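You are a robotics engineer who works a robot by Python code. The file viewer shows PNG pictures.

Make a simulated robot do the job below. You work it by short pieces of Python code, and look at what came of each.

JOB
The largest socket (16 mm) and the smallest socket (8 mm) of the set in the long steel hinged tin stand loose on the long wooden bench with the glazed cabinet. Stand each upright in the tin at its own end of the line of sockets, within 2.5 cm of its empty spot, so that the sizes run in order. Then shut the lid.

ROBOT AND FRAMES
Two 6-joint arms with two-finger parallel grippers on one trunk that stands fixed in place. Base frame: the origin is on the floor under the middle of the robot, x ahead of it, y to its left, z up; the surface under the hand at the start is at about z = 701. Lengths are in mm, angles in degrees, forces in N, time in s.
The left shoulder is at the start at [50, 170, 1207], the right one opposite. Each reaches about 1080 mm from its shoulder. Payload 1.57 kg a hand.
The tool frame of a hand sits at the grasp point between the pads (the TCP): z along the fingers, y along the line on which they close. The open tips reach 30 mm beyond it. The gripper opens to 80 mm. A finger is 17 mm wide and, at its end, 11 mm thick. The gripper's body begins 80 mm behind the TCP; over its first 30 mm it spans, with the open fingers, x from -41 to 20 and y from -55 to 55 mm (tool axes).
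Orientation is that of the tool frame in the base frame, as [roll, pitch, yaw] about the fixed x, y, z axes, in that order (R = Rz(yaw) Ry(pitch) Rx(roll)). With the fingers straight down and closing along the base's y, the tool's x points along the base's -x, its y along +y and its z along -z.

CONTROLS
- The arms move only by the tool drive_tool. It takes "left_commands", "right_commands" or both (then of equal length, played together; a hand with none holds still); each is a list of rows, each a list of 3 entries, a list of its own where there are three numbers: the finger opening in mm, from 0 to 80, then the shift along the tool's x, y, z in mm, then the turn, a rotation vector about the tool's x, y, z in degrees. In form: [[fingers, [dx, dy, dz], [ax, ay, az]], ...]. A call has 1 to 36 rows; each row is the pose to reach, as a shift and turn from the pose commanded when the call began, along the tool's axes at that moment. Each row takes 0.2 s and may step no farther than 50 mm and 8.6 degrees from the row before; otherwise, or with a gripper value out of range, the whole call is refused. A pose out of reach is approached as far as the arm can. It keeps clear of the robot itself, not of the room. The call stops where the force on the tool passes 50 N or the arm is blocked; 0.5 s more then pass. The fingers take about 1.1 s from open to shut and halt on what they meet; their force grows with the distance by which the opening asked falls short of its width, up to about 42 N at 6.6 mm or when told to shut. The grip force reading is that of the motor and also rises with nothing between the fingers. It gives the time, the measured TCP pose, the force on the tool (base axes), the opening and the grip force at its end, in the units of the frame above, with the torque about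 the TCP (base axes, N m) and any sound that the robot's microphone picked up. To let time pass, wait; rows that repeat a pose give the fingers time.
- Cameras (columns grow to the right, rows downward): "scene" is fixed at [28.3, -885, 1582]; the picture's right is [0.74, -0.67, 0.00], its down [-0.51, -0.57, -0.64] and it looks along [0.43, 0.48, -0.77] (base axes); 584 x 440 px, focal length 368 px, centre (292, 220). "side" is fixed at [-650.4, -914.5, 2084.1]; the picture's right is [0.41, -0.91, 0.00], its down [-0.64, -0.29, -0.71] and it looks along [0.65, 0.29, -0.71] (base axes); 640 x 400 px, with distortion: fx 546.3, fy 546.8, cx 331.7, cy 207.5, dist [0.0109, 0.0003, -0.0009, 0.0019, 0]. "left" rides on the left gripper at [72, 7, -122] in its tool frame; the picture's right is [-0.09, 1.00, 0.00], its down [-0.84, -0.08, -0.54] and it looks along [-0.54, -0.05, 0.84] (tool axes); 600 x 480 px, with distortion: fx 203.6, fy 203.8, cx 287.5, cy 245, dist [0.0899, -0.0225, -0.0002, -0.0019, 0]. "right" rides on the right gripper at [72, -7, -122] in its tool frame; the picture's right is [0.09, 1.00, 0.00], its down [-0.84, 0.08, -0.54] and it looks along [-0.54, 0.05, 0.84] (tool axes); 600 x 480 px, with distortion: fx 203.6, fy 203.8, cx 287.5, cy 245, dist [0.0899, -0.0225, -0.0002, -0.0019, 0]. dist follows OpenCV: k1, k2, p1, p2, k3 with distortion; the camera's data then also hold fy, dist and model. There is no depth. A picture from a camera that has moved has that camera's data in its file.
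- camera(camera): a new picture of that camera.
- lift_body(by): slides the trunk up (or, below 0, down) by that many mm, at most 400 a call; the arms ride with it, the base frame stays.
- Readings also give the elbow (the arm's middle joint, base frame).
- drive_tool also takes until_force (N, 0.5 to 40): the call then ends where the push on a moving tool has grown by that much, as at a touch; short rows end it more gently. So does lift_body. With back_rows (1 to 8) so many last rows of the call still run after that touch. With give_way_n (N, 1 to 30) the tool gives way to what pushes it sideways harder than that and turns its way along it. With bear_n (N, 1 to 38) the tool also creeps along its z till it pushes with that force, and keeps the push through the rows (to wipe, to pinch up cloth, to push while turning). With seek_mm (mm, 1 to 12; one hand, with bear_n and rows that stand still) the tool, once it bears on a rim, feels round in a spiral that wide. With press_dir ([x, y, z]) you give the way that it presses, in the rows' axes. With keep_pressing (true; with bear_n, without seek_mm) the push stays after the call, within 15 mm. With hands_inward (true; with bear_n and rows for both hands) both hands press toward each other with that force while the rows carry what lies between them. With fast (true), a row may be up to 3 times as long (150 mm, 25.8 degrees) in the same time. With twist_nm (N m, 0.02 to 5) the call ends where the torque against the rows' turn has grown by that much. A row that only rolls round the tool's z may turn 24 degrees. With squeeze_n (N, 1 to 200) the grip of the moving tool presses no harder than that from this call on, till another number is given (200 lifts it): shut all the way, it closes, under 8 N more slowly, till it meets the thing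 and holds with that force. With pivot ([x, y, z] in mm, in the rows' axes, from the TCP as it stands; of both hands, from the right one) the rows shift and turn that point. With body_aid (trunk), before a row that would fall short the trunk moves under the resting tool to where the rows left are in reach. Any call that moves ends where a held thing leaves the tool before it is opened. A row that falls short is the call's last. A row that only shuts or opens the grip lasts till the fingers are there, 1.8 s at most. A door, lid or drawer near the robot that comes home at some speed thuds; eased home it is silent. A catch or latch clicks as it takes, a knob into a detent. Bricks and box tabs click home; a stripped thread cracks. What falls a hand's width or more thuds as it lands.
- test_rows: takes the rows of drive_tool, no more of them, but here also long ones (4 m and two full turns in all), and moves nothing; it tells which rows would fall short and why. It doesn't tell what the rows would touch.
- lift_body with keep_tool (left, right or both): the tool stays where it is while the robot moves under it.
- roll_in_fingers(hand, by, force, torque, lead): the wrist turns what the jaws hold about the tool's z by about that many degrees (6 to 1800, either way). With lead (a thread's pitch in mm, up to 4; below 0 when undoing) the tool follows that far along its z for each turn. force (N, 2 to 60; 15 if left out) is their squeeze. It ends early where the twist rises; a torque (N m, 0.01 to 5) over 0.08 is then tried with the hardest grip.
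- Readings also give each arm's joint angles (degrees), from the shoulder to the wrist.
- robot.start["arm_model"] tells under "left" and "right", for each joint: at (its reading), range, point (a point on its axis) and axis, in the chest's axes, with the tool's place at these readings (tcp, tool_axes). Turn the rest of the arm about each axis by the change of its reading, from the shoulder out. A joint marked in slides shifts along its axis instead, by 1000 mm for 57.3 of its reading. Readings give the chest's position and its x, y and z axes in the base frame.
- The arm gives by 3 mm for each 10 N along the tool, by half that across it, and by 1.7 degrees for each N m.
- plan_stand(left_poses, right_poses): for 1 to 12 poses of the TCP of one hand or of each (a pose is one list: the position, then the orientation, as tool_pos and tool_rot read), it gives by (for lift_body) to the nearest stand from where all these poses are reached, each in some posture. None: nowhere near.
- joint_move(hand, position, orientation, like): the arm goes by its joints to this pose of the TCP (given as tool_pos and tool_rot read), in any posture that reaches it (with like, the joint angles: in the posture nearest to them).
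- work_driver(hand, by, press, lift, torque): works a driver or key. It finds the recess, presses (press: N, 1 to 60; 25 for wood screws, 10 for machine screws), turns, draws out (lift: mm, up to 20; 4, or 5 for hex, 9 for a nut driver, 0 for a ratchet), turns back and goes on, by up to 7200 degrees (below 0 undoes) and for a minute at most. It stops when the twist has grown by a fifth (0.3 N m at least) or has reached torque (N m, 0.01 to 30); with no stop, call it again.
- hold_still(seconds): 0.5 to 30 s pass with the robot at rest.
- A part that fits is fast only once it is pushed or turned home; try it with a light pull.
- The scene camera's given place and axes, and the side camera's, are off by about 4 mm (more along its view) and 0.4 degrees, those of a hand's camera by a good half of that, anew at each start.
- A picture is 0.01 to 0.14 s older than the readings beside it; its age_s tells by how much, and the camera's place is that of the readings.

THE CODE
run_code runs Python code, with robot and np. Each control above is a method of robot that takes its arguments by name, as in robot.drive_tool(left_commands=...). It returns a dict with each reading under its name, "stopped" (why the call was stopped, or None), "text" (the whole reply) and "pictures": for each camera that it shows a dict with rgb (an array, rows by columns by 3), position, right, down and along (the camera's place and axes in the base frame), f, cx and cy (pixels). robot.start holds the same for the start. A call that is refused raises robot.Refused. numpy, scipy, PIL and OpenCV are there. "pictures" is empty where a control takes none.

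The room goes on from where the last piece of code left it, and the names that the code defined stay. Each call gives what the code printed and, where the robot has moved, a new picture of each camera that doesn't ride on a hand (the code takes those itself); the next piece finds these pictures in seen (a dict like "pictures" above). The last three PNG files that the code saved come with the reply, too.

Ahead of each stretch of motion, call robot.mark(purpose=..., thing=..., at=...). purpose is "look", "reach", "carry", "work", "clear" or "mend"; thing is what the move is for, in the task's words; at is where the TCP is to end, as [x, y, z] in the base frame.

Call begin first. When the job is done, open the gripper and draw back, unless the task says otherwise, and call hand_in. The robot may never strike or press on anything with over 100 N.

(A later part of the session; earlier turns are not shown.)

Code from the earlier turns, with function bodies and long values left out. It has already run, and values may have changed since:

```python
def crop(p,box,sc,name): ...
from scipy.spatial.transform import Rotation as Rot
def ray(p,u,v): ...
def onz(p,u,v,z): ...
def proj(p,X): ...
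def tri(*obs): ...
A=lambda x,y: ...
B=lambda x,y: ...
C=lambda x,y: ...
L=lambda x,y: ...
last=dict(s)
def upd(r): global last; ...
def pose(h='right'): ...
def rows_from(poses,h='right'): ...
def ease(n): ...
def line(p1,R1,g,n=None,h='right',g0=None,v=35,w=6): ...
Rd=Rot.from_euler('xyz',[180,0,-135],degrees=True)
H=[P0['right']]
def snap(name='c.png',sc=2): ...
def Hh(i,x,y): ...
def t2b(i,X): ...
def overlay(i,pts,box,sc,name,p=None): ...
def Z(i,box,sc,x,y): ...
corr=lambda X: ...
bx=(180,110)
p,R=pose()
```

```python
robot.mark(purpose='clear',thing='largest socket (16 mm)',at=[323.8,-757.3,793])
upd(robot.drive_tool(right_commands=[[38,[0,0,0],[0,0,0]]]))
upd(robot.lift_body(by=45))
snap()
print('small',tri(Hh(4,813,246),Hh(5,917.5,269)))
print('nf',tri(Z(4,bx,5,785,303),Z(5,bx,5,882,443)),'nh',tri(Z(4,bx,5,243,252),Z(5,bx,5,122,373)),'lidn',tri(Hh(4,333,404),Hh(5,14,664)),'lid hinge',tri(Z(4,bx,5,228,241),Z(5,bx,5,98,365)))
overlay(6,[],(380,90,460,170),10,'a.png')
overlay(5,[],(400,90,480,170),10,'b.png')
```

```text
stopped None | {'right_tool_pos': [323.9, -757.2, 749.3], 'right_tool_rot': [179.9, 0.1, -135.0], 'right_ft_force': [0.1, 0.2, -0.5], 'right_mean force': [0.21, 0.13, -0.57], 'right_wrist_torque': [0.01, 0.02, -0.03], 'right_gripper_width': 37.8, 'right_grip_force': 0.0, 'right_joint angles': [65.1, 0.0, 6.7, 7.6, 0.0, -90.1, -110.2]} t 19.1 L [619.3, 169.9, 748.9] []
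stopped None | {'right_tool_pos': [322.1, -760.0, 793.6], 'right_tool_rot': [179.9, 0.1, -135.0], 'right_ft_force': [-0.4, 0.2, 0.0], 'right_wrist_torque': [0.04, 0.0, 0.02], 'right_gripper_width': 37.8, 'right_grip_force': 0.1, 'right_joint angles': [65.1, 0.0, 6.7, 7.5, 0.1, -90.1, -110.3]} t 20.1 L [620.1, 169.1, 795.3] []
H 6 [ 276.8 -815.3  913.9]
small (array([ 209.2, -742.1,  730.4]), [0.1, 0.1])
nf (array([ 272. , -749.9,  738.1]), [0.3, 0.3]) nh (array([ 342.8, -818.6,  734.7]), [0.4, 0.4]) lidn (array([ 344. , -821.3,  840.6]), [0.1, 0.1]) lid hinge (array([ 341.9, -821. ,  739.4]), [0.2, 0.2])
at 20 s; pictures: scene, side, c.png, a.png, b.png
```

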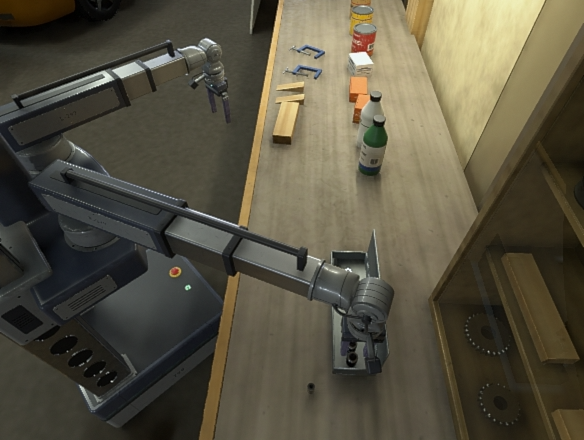

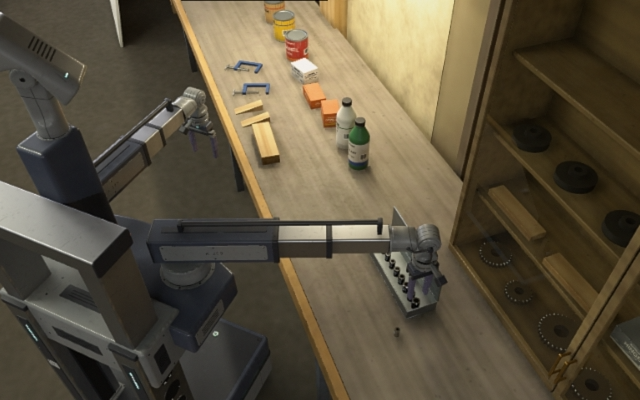

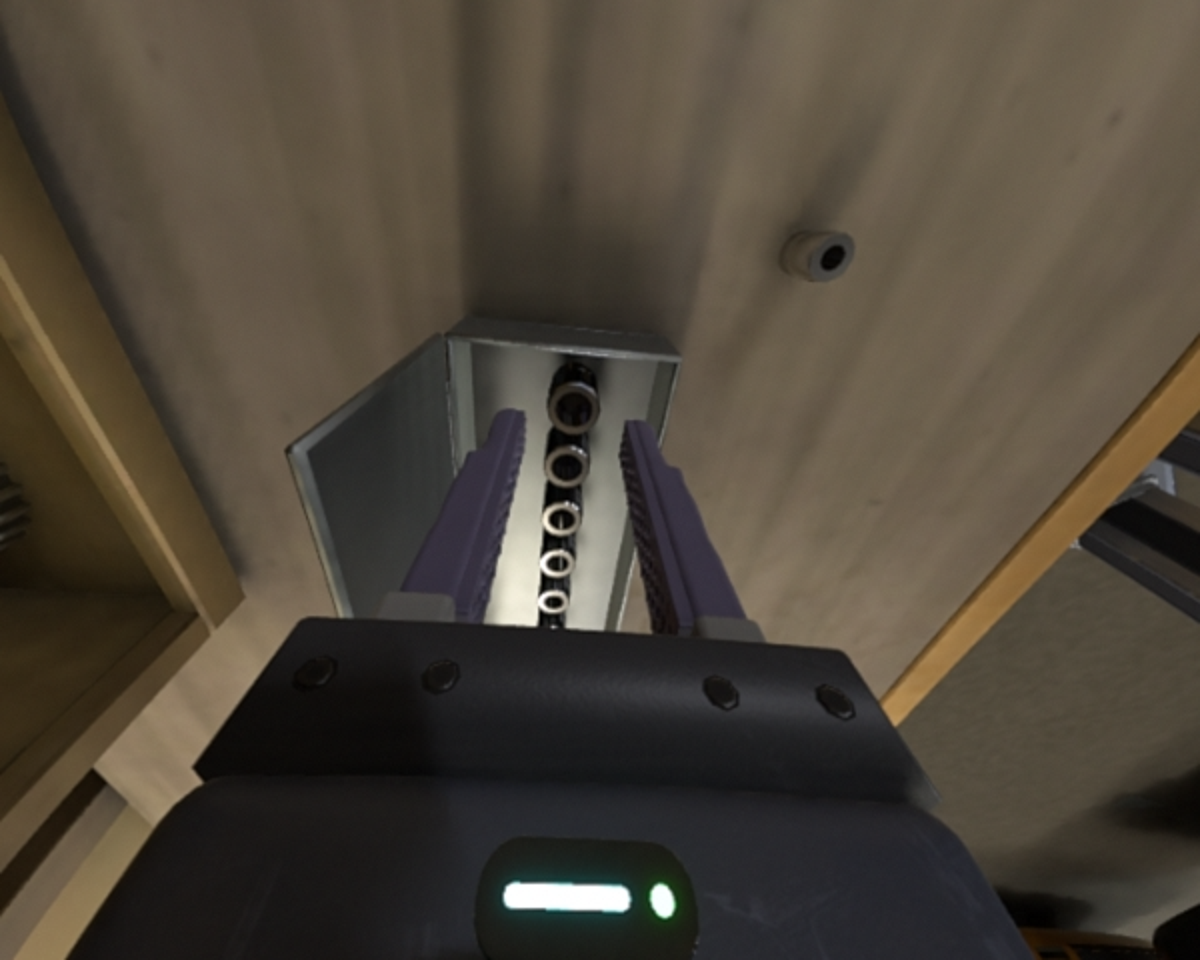

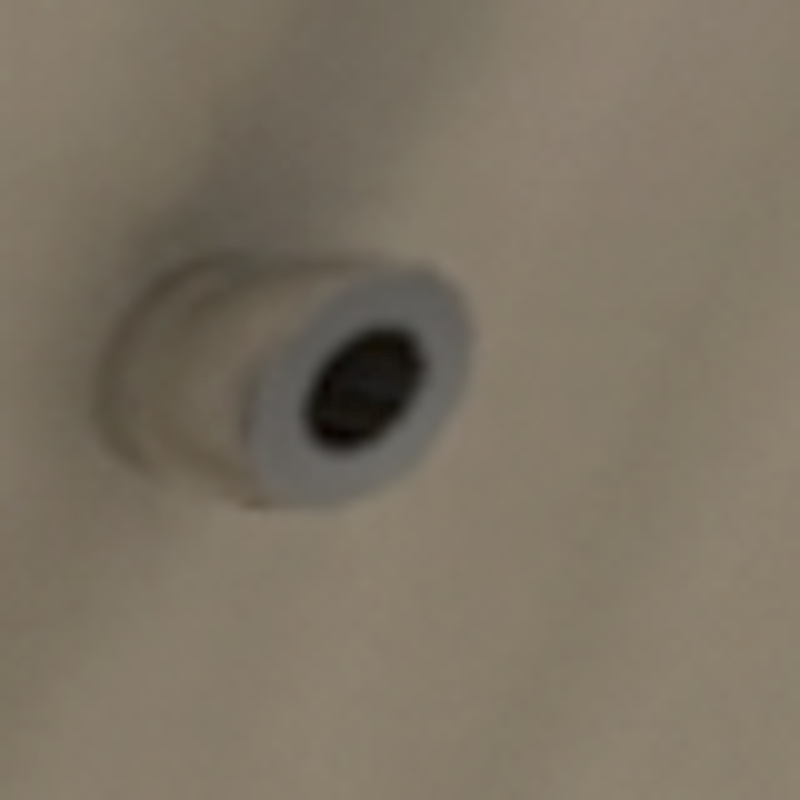

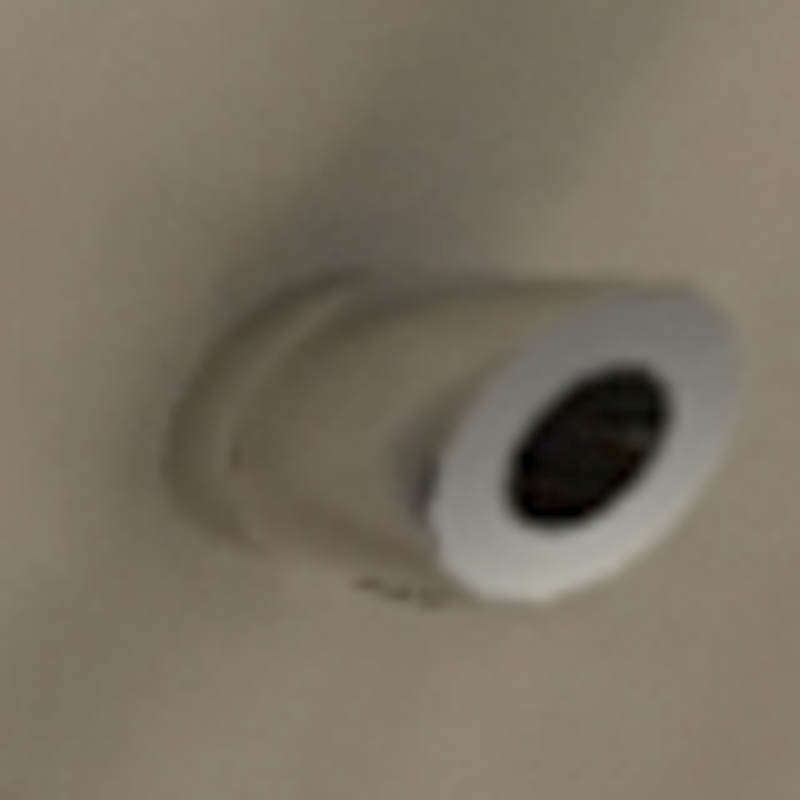

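```python
X,_=tri(Hh(4,813,246),Z(5,(400,90),10,590,446),Z(6,(380,90),10,365,388));print(X,_)
Xs=corr(X)
robot.mark(purpose='reach',thing='smallest socket (8 mm)',at=[float(Xs[0]),float(Xs[1]),742])
upd(robot.drive_tool(right_commands=line(Xs[:2],Rd,38,n=5)))
snap()
overlay(7,[X],(220,130,360,270),8,'a.png')
```

```text
[ 210.  -742.7  731.6] [0.4, 0.4, 0.7]
stopped None | {'right_tool_pos': [213.2, -739.4, 793.4], 'right_tool_rot': [179.9, 0.1, -135.0], 'right_ft_force': [-0.7, 0.0, 0.1], 'right_wrist_torque': [-0.04, 0.0, 0.0], 'right_gripper_width': 37.8, 'right_grip_force': 0.0, 'right_joint angles': [74.2, 0.0, 5.1, 5.9, 0.1, -90.1, -119.3]} t 21.7 L [620.1, 169.1, 794.9] []
H 7 [ 164.8 -796.   913.8]
at 22 s; pictures: scene, side, c.png, a.png
```

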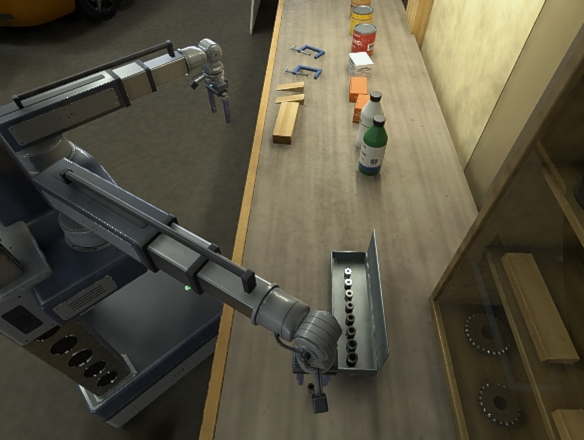

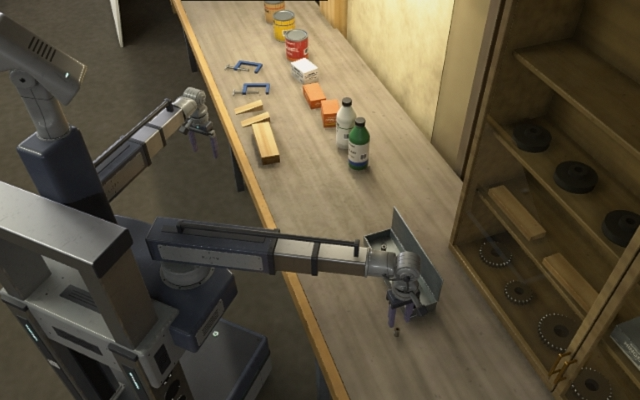

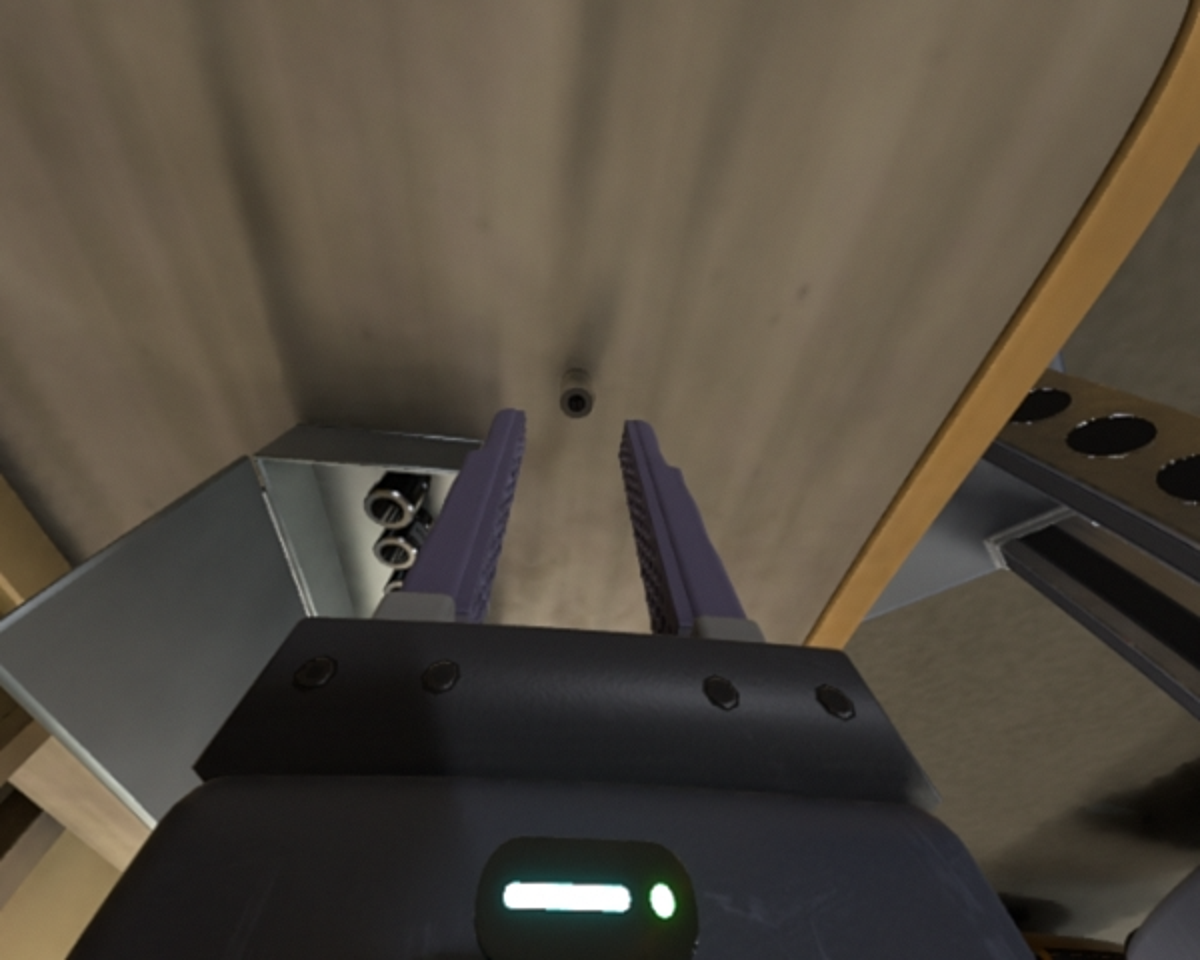

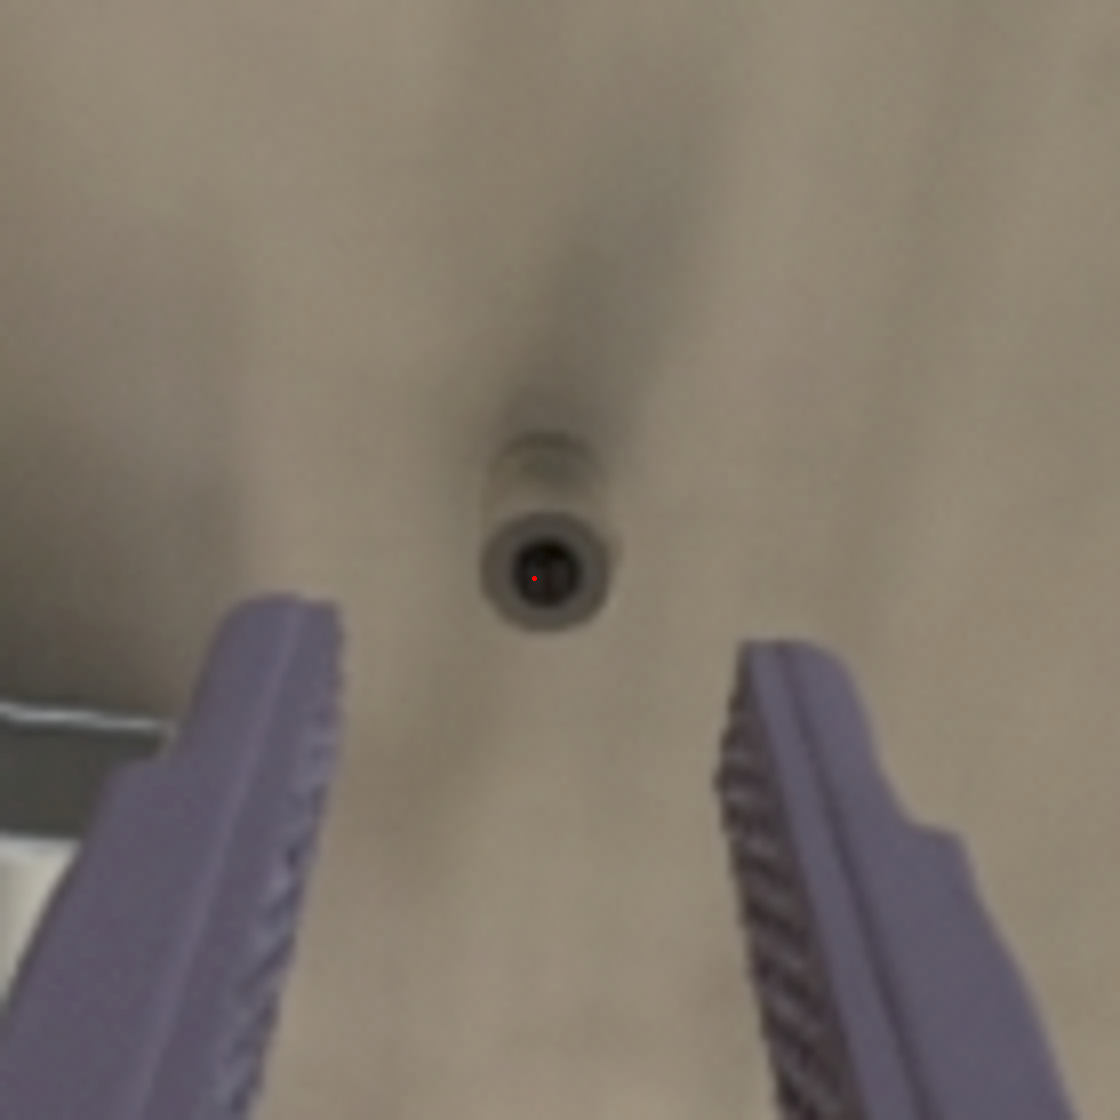

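```python
# mean camera mount in tool frame
ms=[];rs=[]
for h in H:
    p,R=h['tool'];ms.append(R.inv().apply(h['position']-p));rs.append(R.inv().apply(np.array([h['right'],h['down'],h['along']])))
print(np.round(ms,1));m=np.mean(ms,0);ax=np.mean(rs,0);print(m,ax)
CT=dict(position=np.array([72,-7,-121.5]),right=ax[0],down=ax[1],along=ax[2],f=203.6,fy=203.8,cx=287.5,cy=245.,dist=H[0]['dist'])
def rel(o,zt): return onz(CT,o[1],o[2],zt)
print('small',rel(Z(7,(220,130),8,546,573),793.4-731))
print('held 16',rel(Z(3,(220,160),8,534,555),744.6-732))
print('tips',rel(Z(7,(220,130),8,340,603),30),rel(Z(7,(220,130),8,745,641),30),rel(Z(7,(220,130),8,716,775),30))
```

```text
[[  72.6   -5.7 -119.8]
 [  73.    -6.4 -121.6]
 [  72.7   -6.6 -120.8]
 [  72.5   -8.8 -121.2]
 [  72.9   -6.2 -119.9]
 [  74.7   -7.1 -119.9]
 [  70.9   -6.9 -120.4]
 [  74.    -5.6 -120.5]]
[  72.92227048   -6.65669513 -120.54502963] [[ 9.35336305e-02  9.95620433e-01  9.01392657e-04]
 [-8.36612330e-01  7.91150190e-02 -5.42039304e-01]
 [-5.39753625e-01  4.99336538e-02  8.40354050e-01]]
small [ 2.68127545 -0.34601242 62.4       ]
held 16 [-0.04322787 -1.24286218 12.6       ]
tips [  9.91161885 -21.27685567  30.        ] [ 9.75098381 18.80361544 30.        ] [-5.26388065 18.21264295 30.        ]
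at 22 s; pictures: none, as the robot has not moved
```

```python
upd(robot.lift_body(by=743-pose()[0][2]))
upd(robot.drive_tool(right_commands=[[0,[0,0,0],[0,0,0]]],squeeze_n=20))
zg8=pose()[0][2]
snap()
overlay(8,[],(220,160,360,300),8,'a.png')
```

```text
stopped None | {'right_tool_pos': [210.1, -740.5, 742.1], 'right_tool_rot': [179.9, 0.1, -135.0], 'right_ft_force': [0.5, 0.4, 0.1], 'right_wrist_torque': [0.0, -0.02, 0.0], 'right_gripper_width': 37.8, 'right_grip_force': 0.1, 'right_joint angles': [74.2, 0.0, 5.1, 5.9, 0.0, -90.1, -119.3]} t 22.7 L [619.8, 168.9, 743.5] []
stopped None | {'right_tool_pos': [212.0, -739.4, 743.4], 'right_tool_rot': [-179.9, -0.2, -135.0], 'right_ft_force': [-0.8, 0.1, -0.5], 'right_mean force': [0.1, -0.08, -0.13], 'right_wrist_torque': [0.0, 0.0, 0.0], 'right_gripper_width': 16.0, 'right_grip_force': 19.6, 'right_joint angles': [74.1, 0.0, 5.0, 5.9, -0.1, -89.7, -119.2]} t 25.0 L [618.6, 168.7, 742.8] []
H 8 [ 165.4 -793.4  862.8]
at 25 s; pictures: scene, side, c.png, a.png
```

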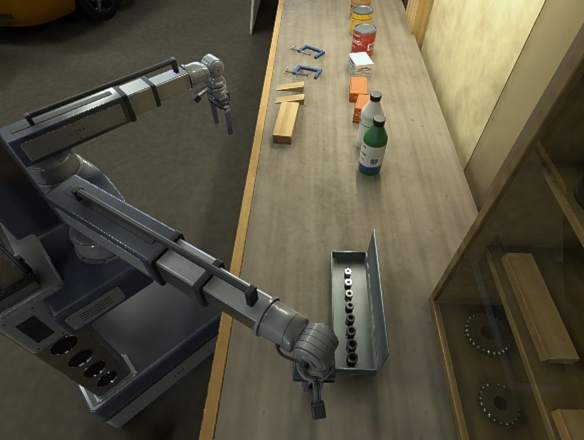

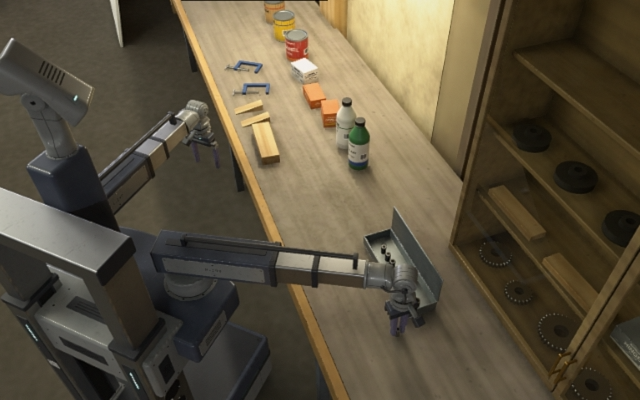

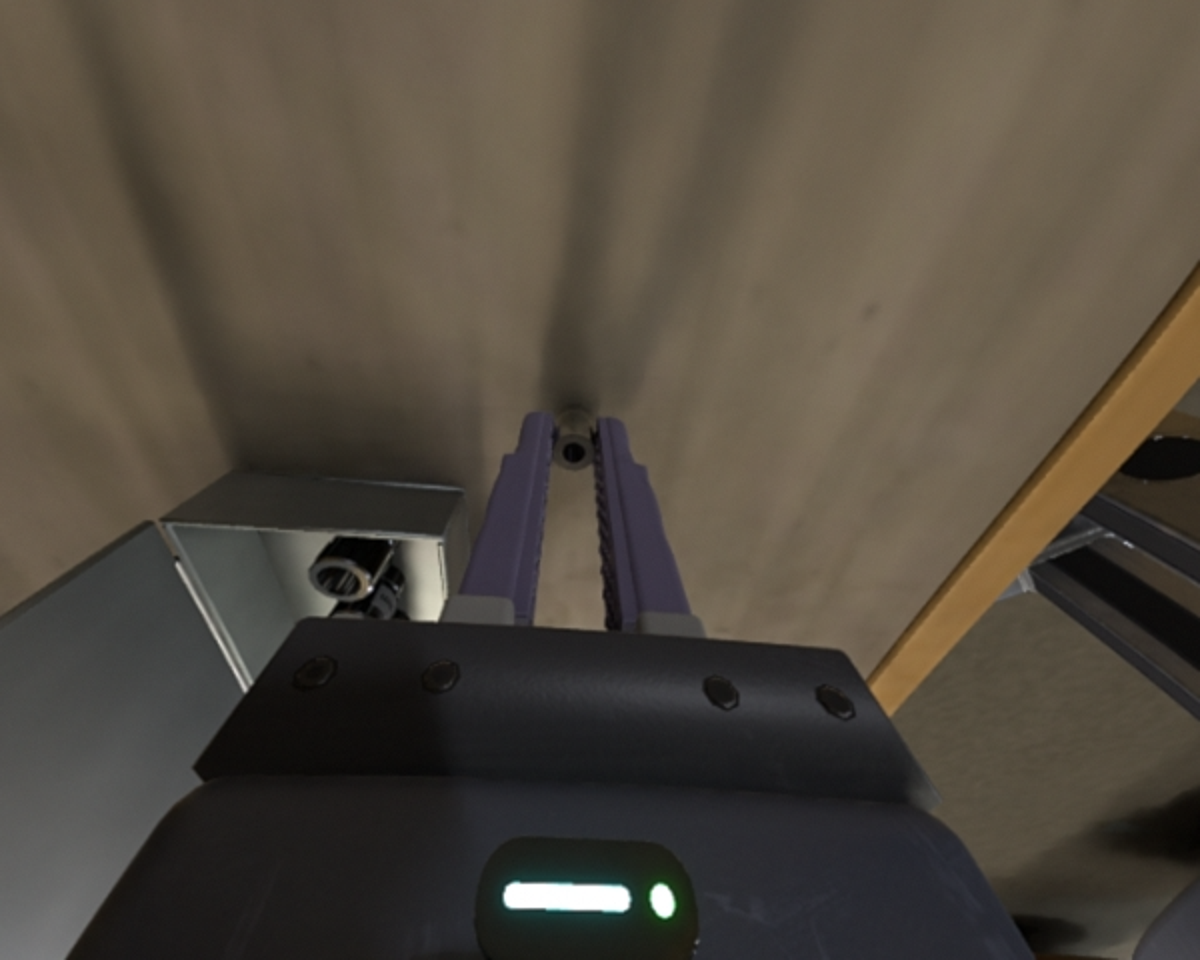

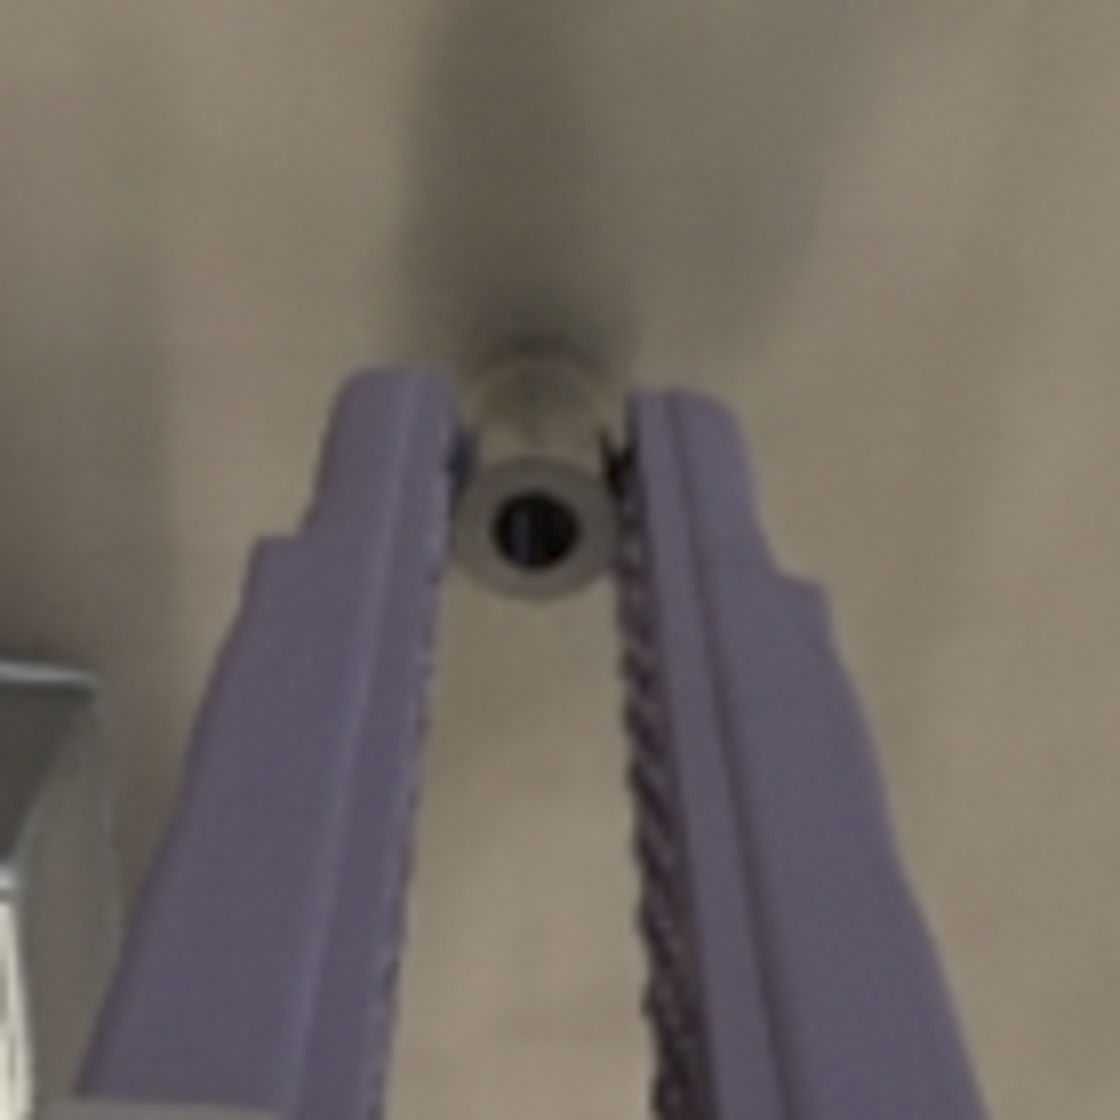

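```python
robot.mark(purpose='carry',thing='smallest socket (8 mm)',at=[506.5,-573.3,746])
upd(robot.lift_body(by=62))
upd(robot.drive_tool(right_commands=line((506.5,-573.3),Rd,0,n=11)))
snap()
overlay(9,t2b(9,[[0,0,71],[0,0,101]]),(180,110,400,300),5,'a.png')
```

```text
stopped None | {'right_tool_pos': [211.6, -740.0, 803.7], 'right_tool_rot': [-179.8, -0.2, -135.0], 'right_ft_force': [0.3, 0.8, 0.3], 'right_wrist_torque': [-0.01, 0.02, 0.0], 'right_gripper_width': 16.0, 'right_grip_force': 19.6, 'right_joint angles': [74.1, 0.0, 5.1, 5.9, -0.1, -89.7, -119.2]} t 26.4 L [618.6, 169.6, 804.6] []
stopped None | {'right_tool_pos': [507.0, -572.2, 803.8], 'right_tool_rot': [180.0, 0.1, -134.9], 'right_ft_force': [1.2, 0.3, 0.3], 'right_wrist_torque': [0.0, 0.02, -0.01], 'right_gripper_width': 16.0, 'right_grip_force': 19.5, 'right_joint angles': [41.4, 0.0, 5.6, 6.3, 0.1, -89.9, -86.5]} t 28.9 L [619.0, 169.9, 804.3] []
H 9 [ 460.2 -629.2  923.9]
at 29 s; pictures: scene, side, c.png, a.png
```

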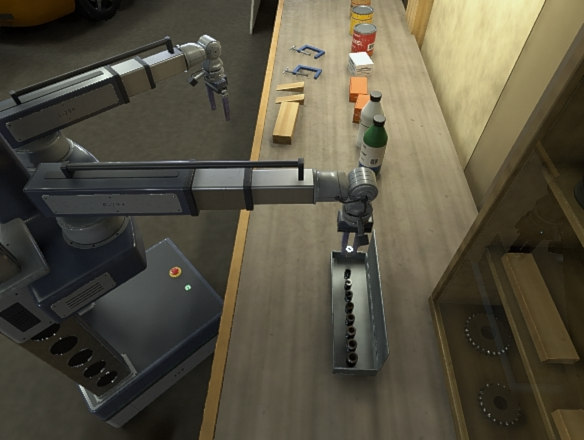

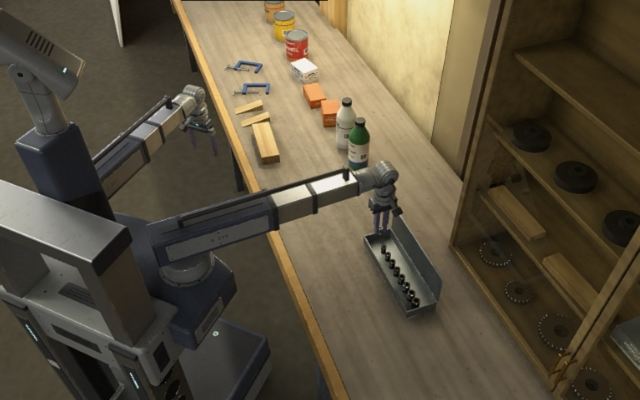

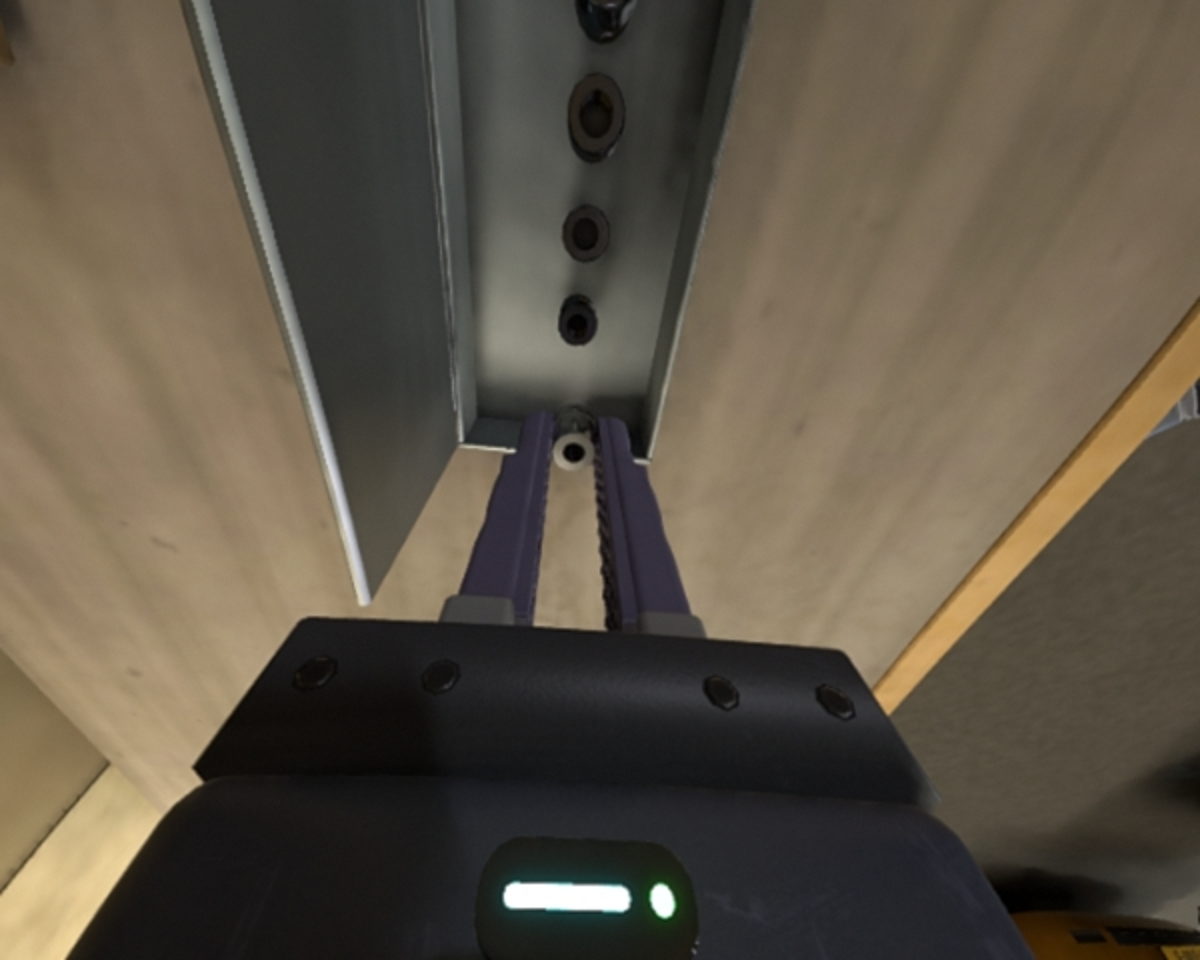

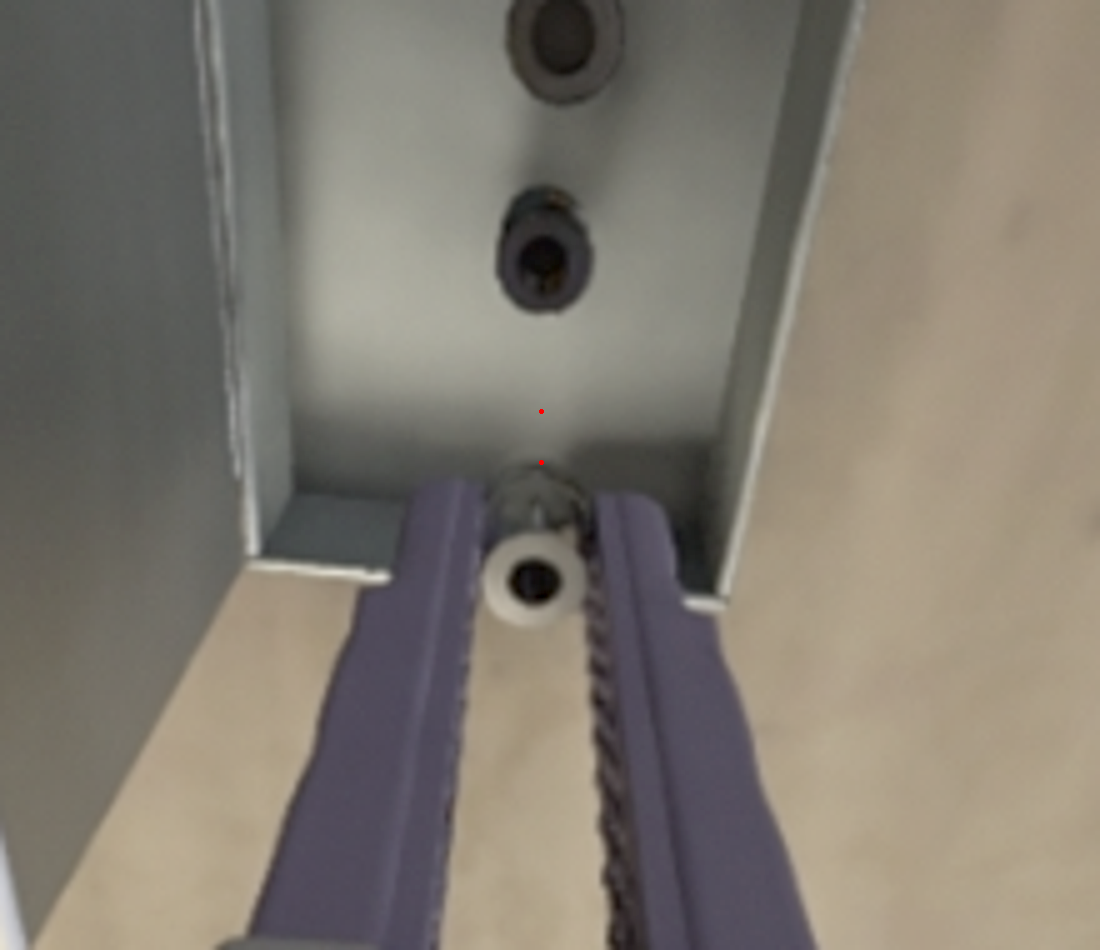

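```python
bx=(180,110);zt=pose()[0][2]
a9=rel(Z(9,bx,5,544,260),zt-734);a10=rel(Hh(9,586,234),zt-734);held=rel(Z(9,bx,5,535,580),743-731)
print(a9,a10,held,'wall',rel(Z(9,bx,5,255,562),zt-738),rel(Z(9,bx,5,722,602),zt-738),'lid',rel(Hh(9,366,605),zt-841))
off=(2*a9-a10-held)[:2];print(off)
if np.linalg.norm(off)<5:
    upd(robot.lift_body(by=745-zt,until_force=3))
    snap()
    overlay(10,[],(180,110,400,300),5,'a.png')
```

```text
[35.55373204 -2.90751808 69.8       ] [67.66271315 -2.55332536 69.8       ] [ 3.05770916 -1.30779308 12.        ] wall [-26.16603423 -55.7689234   65.8       ] [-26.21786103  40.27895063  65.8       ] lid [-27.31059136 -58.89172059 -37.2       ]
[ 0.38704176 -1.95391773]
stopped None | {'right_tool_pos': [507.7, -572.4, 746.2], 'right_tool_rot': [180.0, 0.2, -134.9], 'right_ft_force': [0.2, -0.2, 0.0], 'right_wrist_torque': [0.0, 0.01, -0.01], 'right_gripper_width': 16.0, 'right_grip_force': 19.7, 'right_joint angles': [41.4, 0.0, 5.6, 6.3, 0.2, -89.9, -86.5]} t 33.3 L [620.2, 169.2, 747.6] []
H 10 [ 460.8 -630.   866.1]
at 33 s; pictures: scene, side, c.png, a.png
```

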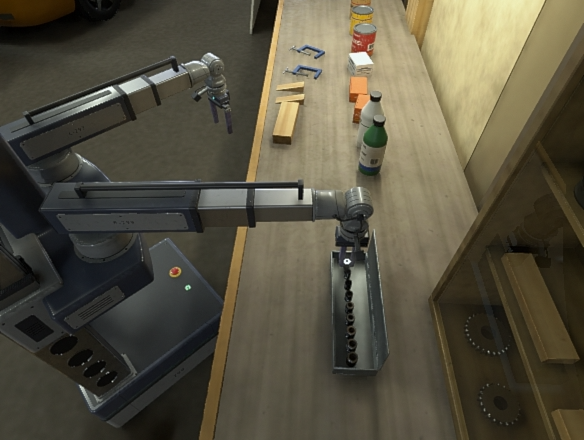

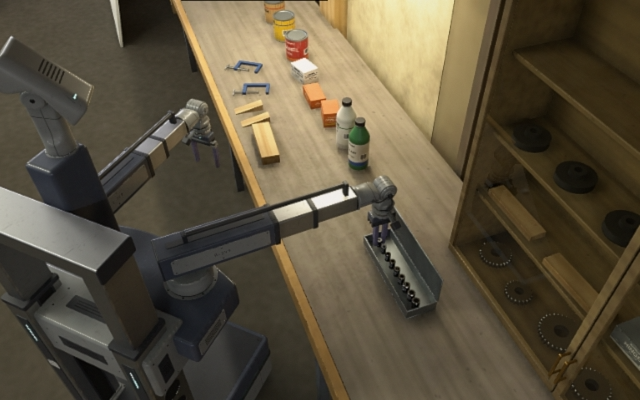

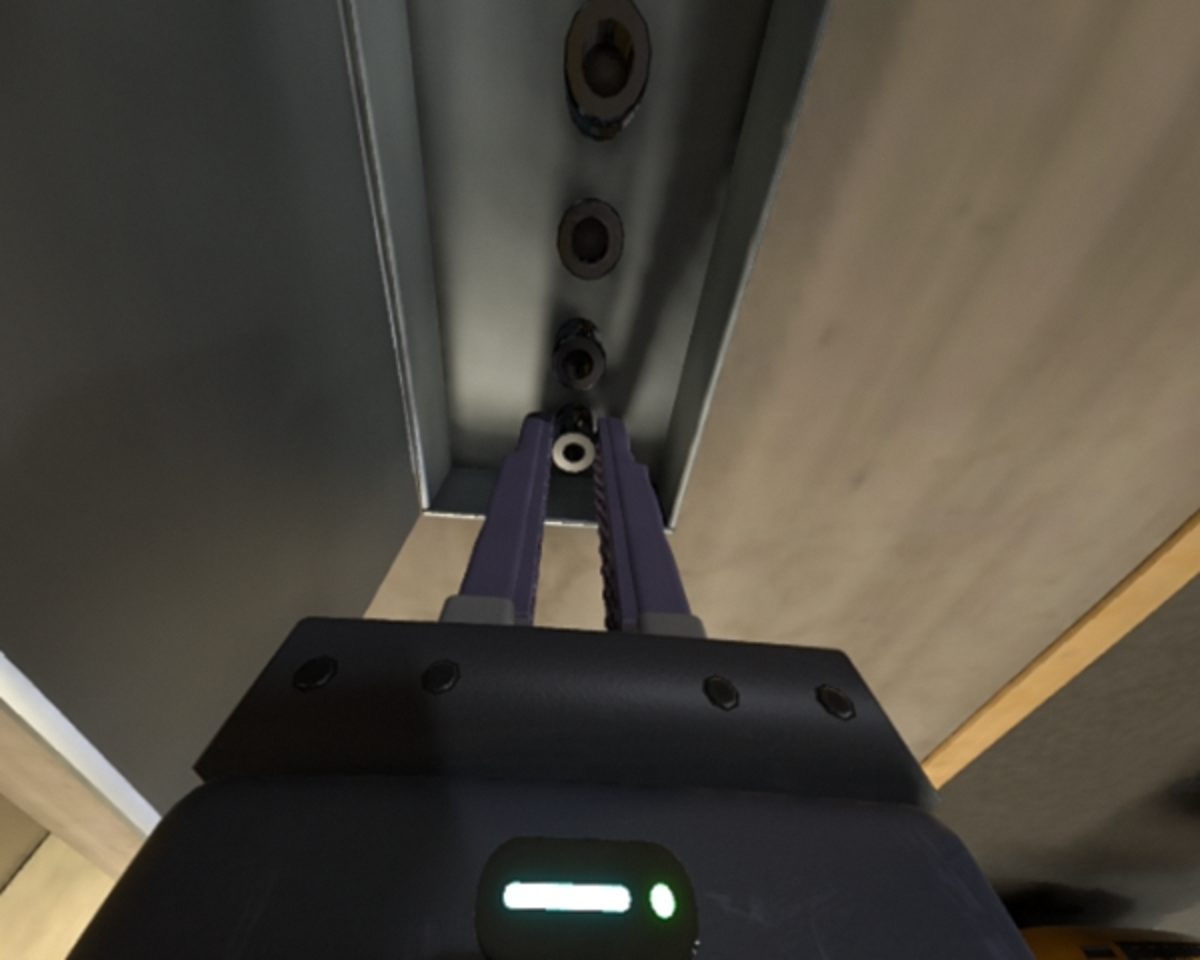

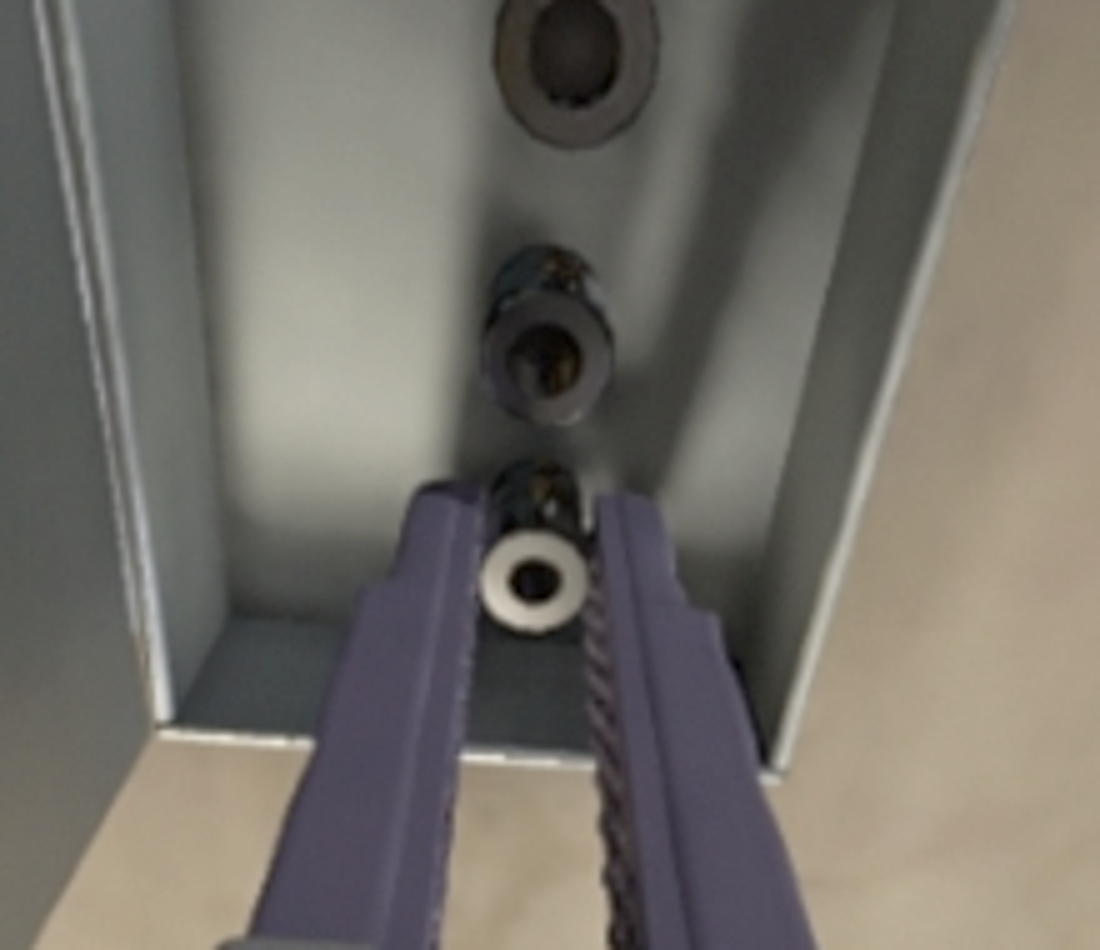

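```python
upd(robot.lift_body(by=-4,until_force=2.5))
```

```text
stopped the force on the tool changed by as much as was asked; the commanded pose is now the measured one | {'right_tool_pos': [507.5, -572.5, 746.0], 'right_tool_rot': [180.0, 0.2, -134.9], 'right_ft_force': [0.1, 0.6, -0.8], 'right_wrist_torque': [0.01, -0.01, 0.03], 'right_gripper_width': 15.9, 'right_grip_force': 18.6, 'right_joint angles': [41.4, 0.0, 5.6, 6.3, 0.2, -89.9, -86.6]} t 34.2 L [618.3, 169.4, 745.4] []
at 34 s; pictures: scene, side
```

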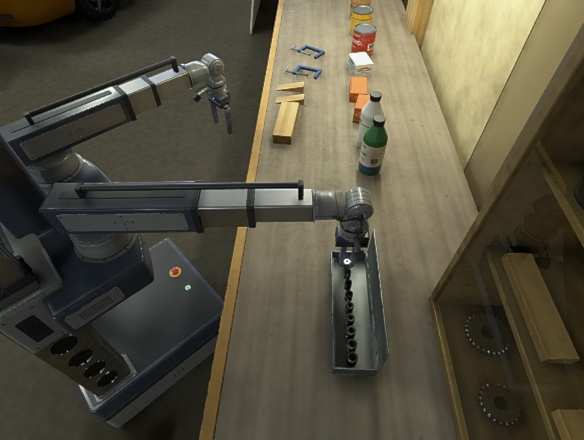

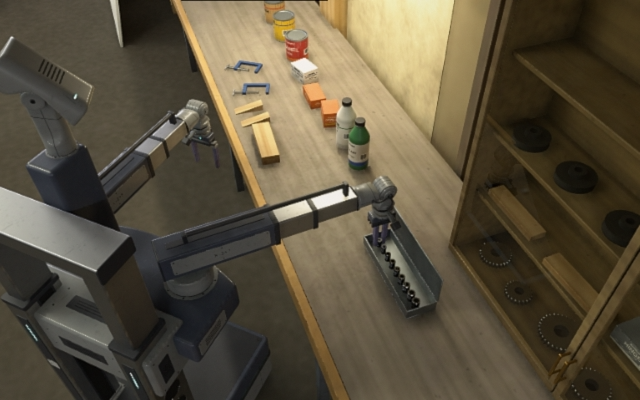

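```python
robot.mark(purpose='clear',thing='smallest socket (8 mm)',at=[507.5,-572.5,786])
upd(robot.drive_tool(right_commands=[[30,[0,0,0],[0,0,0]]]))
upd(robot.lift_body(by=40))
snap()
print(last['chest position'])
U=np.array([1,1,0])/2**.5;N=np.array([1,-1,0])/2**.5;ZZ=np.array([0,0,1.])
def Rt(phi): return Rot.from_rotvec(-U*np.radians(phi))*Rd
print(Rt(40).apply([0,0,1]))
print('lid far',tri(Hh(9,366,605),Hh(1,118,273),Hh(0,579,402)))
print('ff',tri(Z(9,bx,5,727,608),Z(10,bx,5,787,783),Hh(1,386,278),Hh(2,191,337),Hh(3,86,376)))
print('nf',tri(Z(4,bx,5,785,303),Z(5,bx,5,882,443),Z(8,(220,160),8,20,880)))
print('nh',tri(Z(4,bx,5,243,252),Z(5,bx,5,122,373),Hh(7,252,456),Hh(8,160,520)))
```

```text
stopped None | {'right_tool_pos': [507.6, -572.8, 746.2], 'right_tool_rot': [180.0, 0.2, -134.9], 'right_ft_force': [0.9, -0.9, -0.4], 'right_mean force': [-0.04, 0.11, 0.09], 'right_wrist_torque': [-0.02, 0.03, -0.03], 'right_gripper_width': 30.0, 'right_grip_force': 0.0, 'right_joint angles': [41.4, 0.0, 5.6, 6.4, 0.2, -90.0, -86.6]} t 35.0 L [618.3, 169.5, 745.6] []
stopped None | {'right_tool_pos': [506.8, -572.2, 784.4], 'right_tool_rot': [180.0, 0.2, -134.9], 'right_ft_force': [0.5, 0.1, -0.3], 'right_wrist_torque': [0.01, -0.02, 0.01], 'right_gripper_width': 30.0, 'right_grip_force': 0.1, 'right_joint angles': [41.4, 0.0, 5.6, 6.3, 0.2, -89.9, -86.5]} t 36.2 L [619.6, 169.4, 786.5] []
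H 11 [ 459.6 -628.8  906.2]
[-0.0, -0.9, 1006.2]
[ 0.45451948 -0.45451948 -0.76604444]
lid far (array([ 567.7, -594.5,  840.8]), [1.3, 1.8, 1.5])
ff (array([ 497.2, -524. ,  737.7]), [0.8, 0.8, 0.7, 0.4, 0.6])
nf (array([ 271.9, -748. ,  735.7]), [1.1, 0.7, 1.8])
nh (array([ 342.4, -818.4,  736. ]), [0.3, 0.6, 1.0, 1.2])
at 36 s; pictures: scene, side, c.png
```

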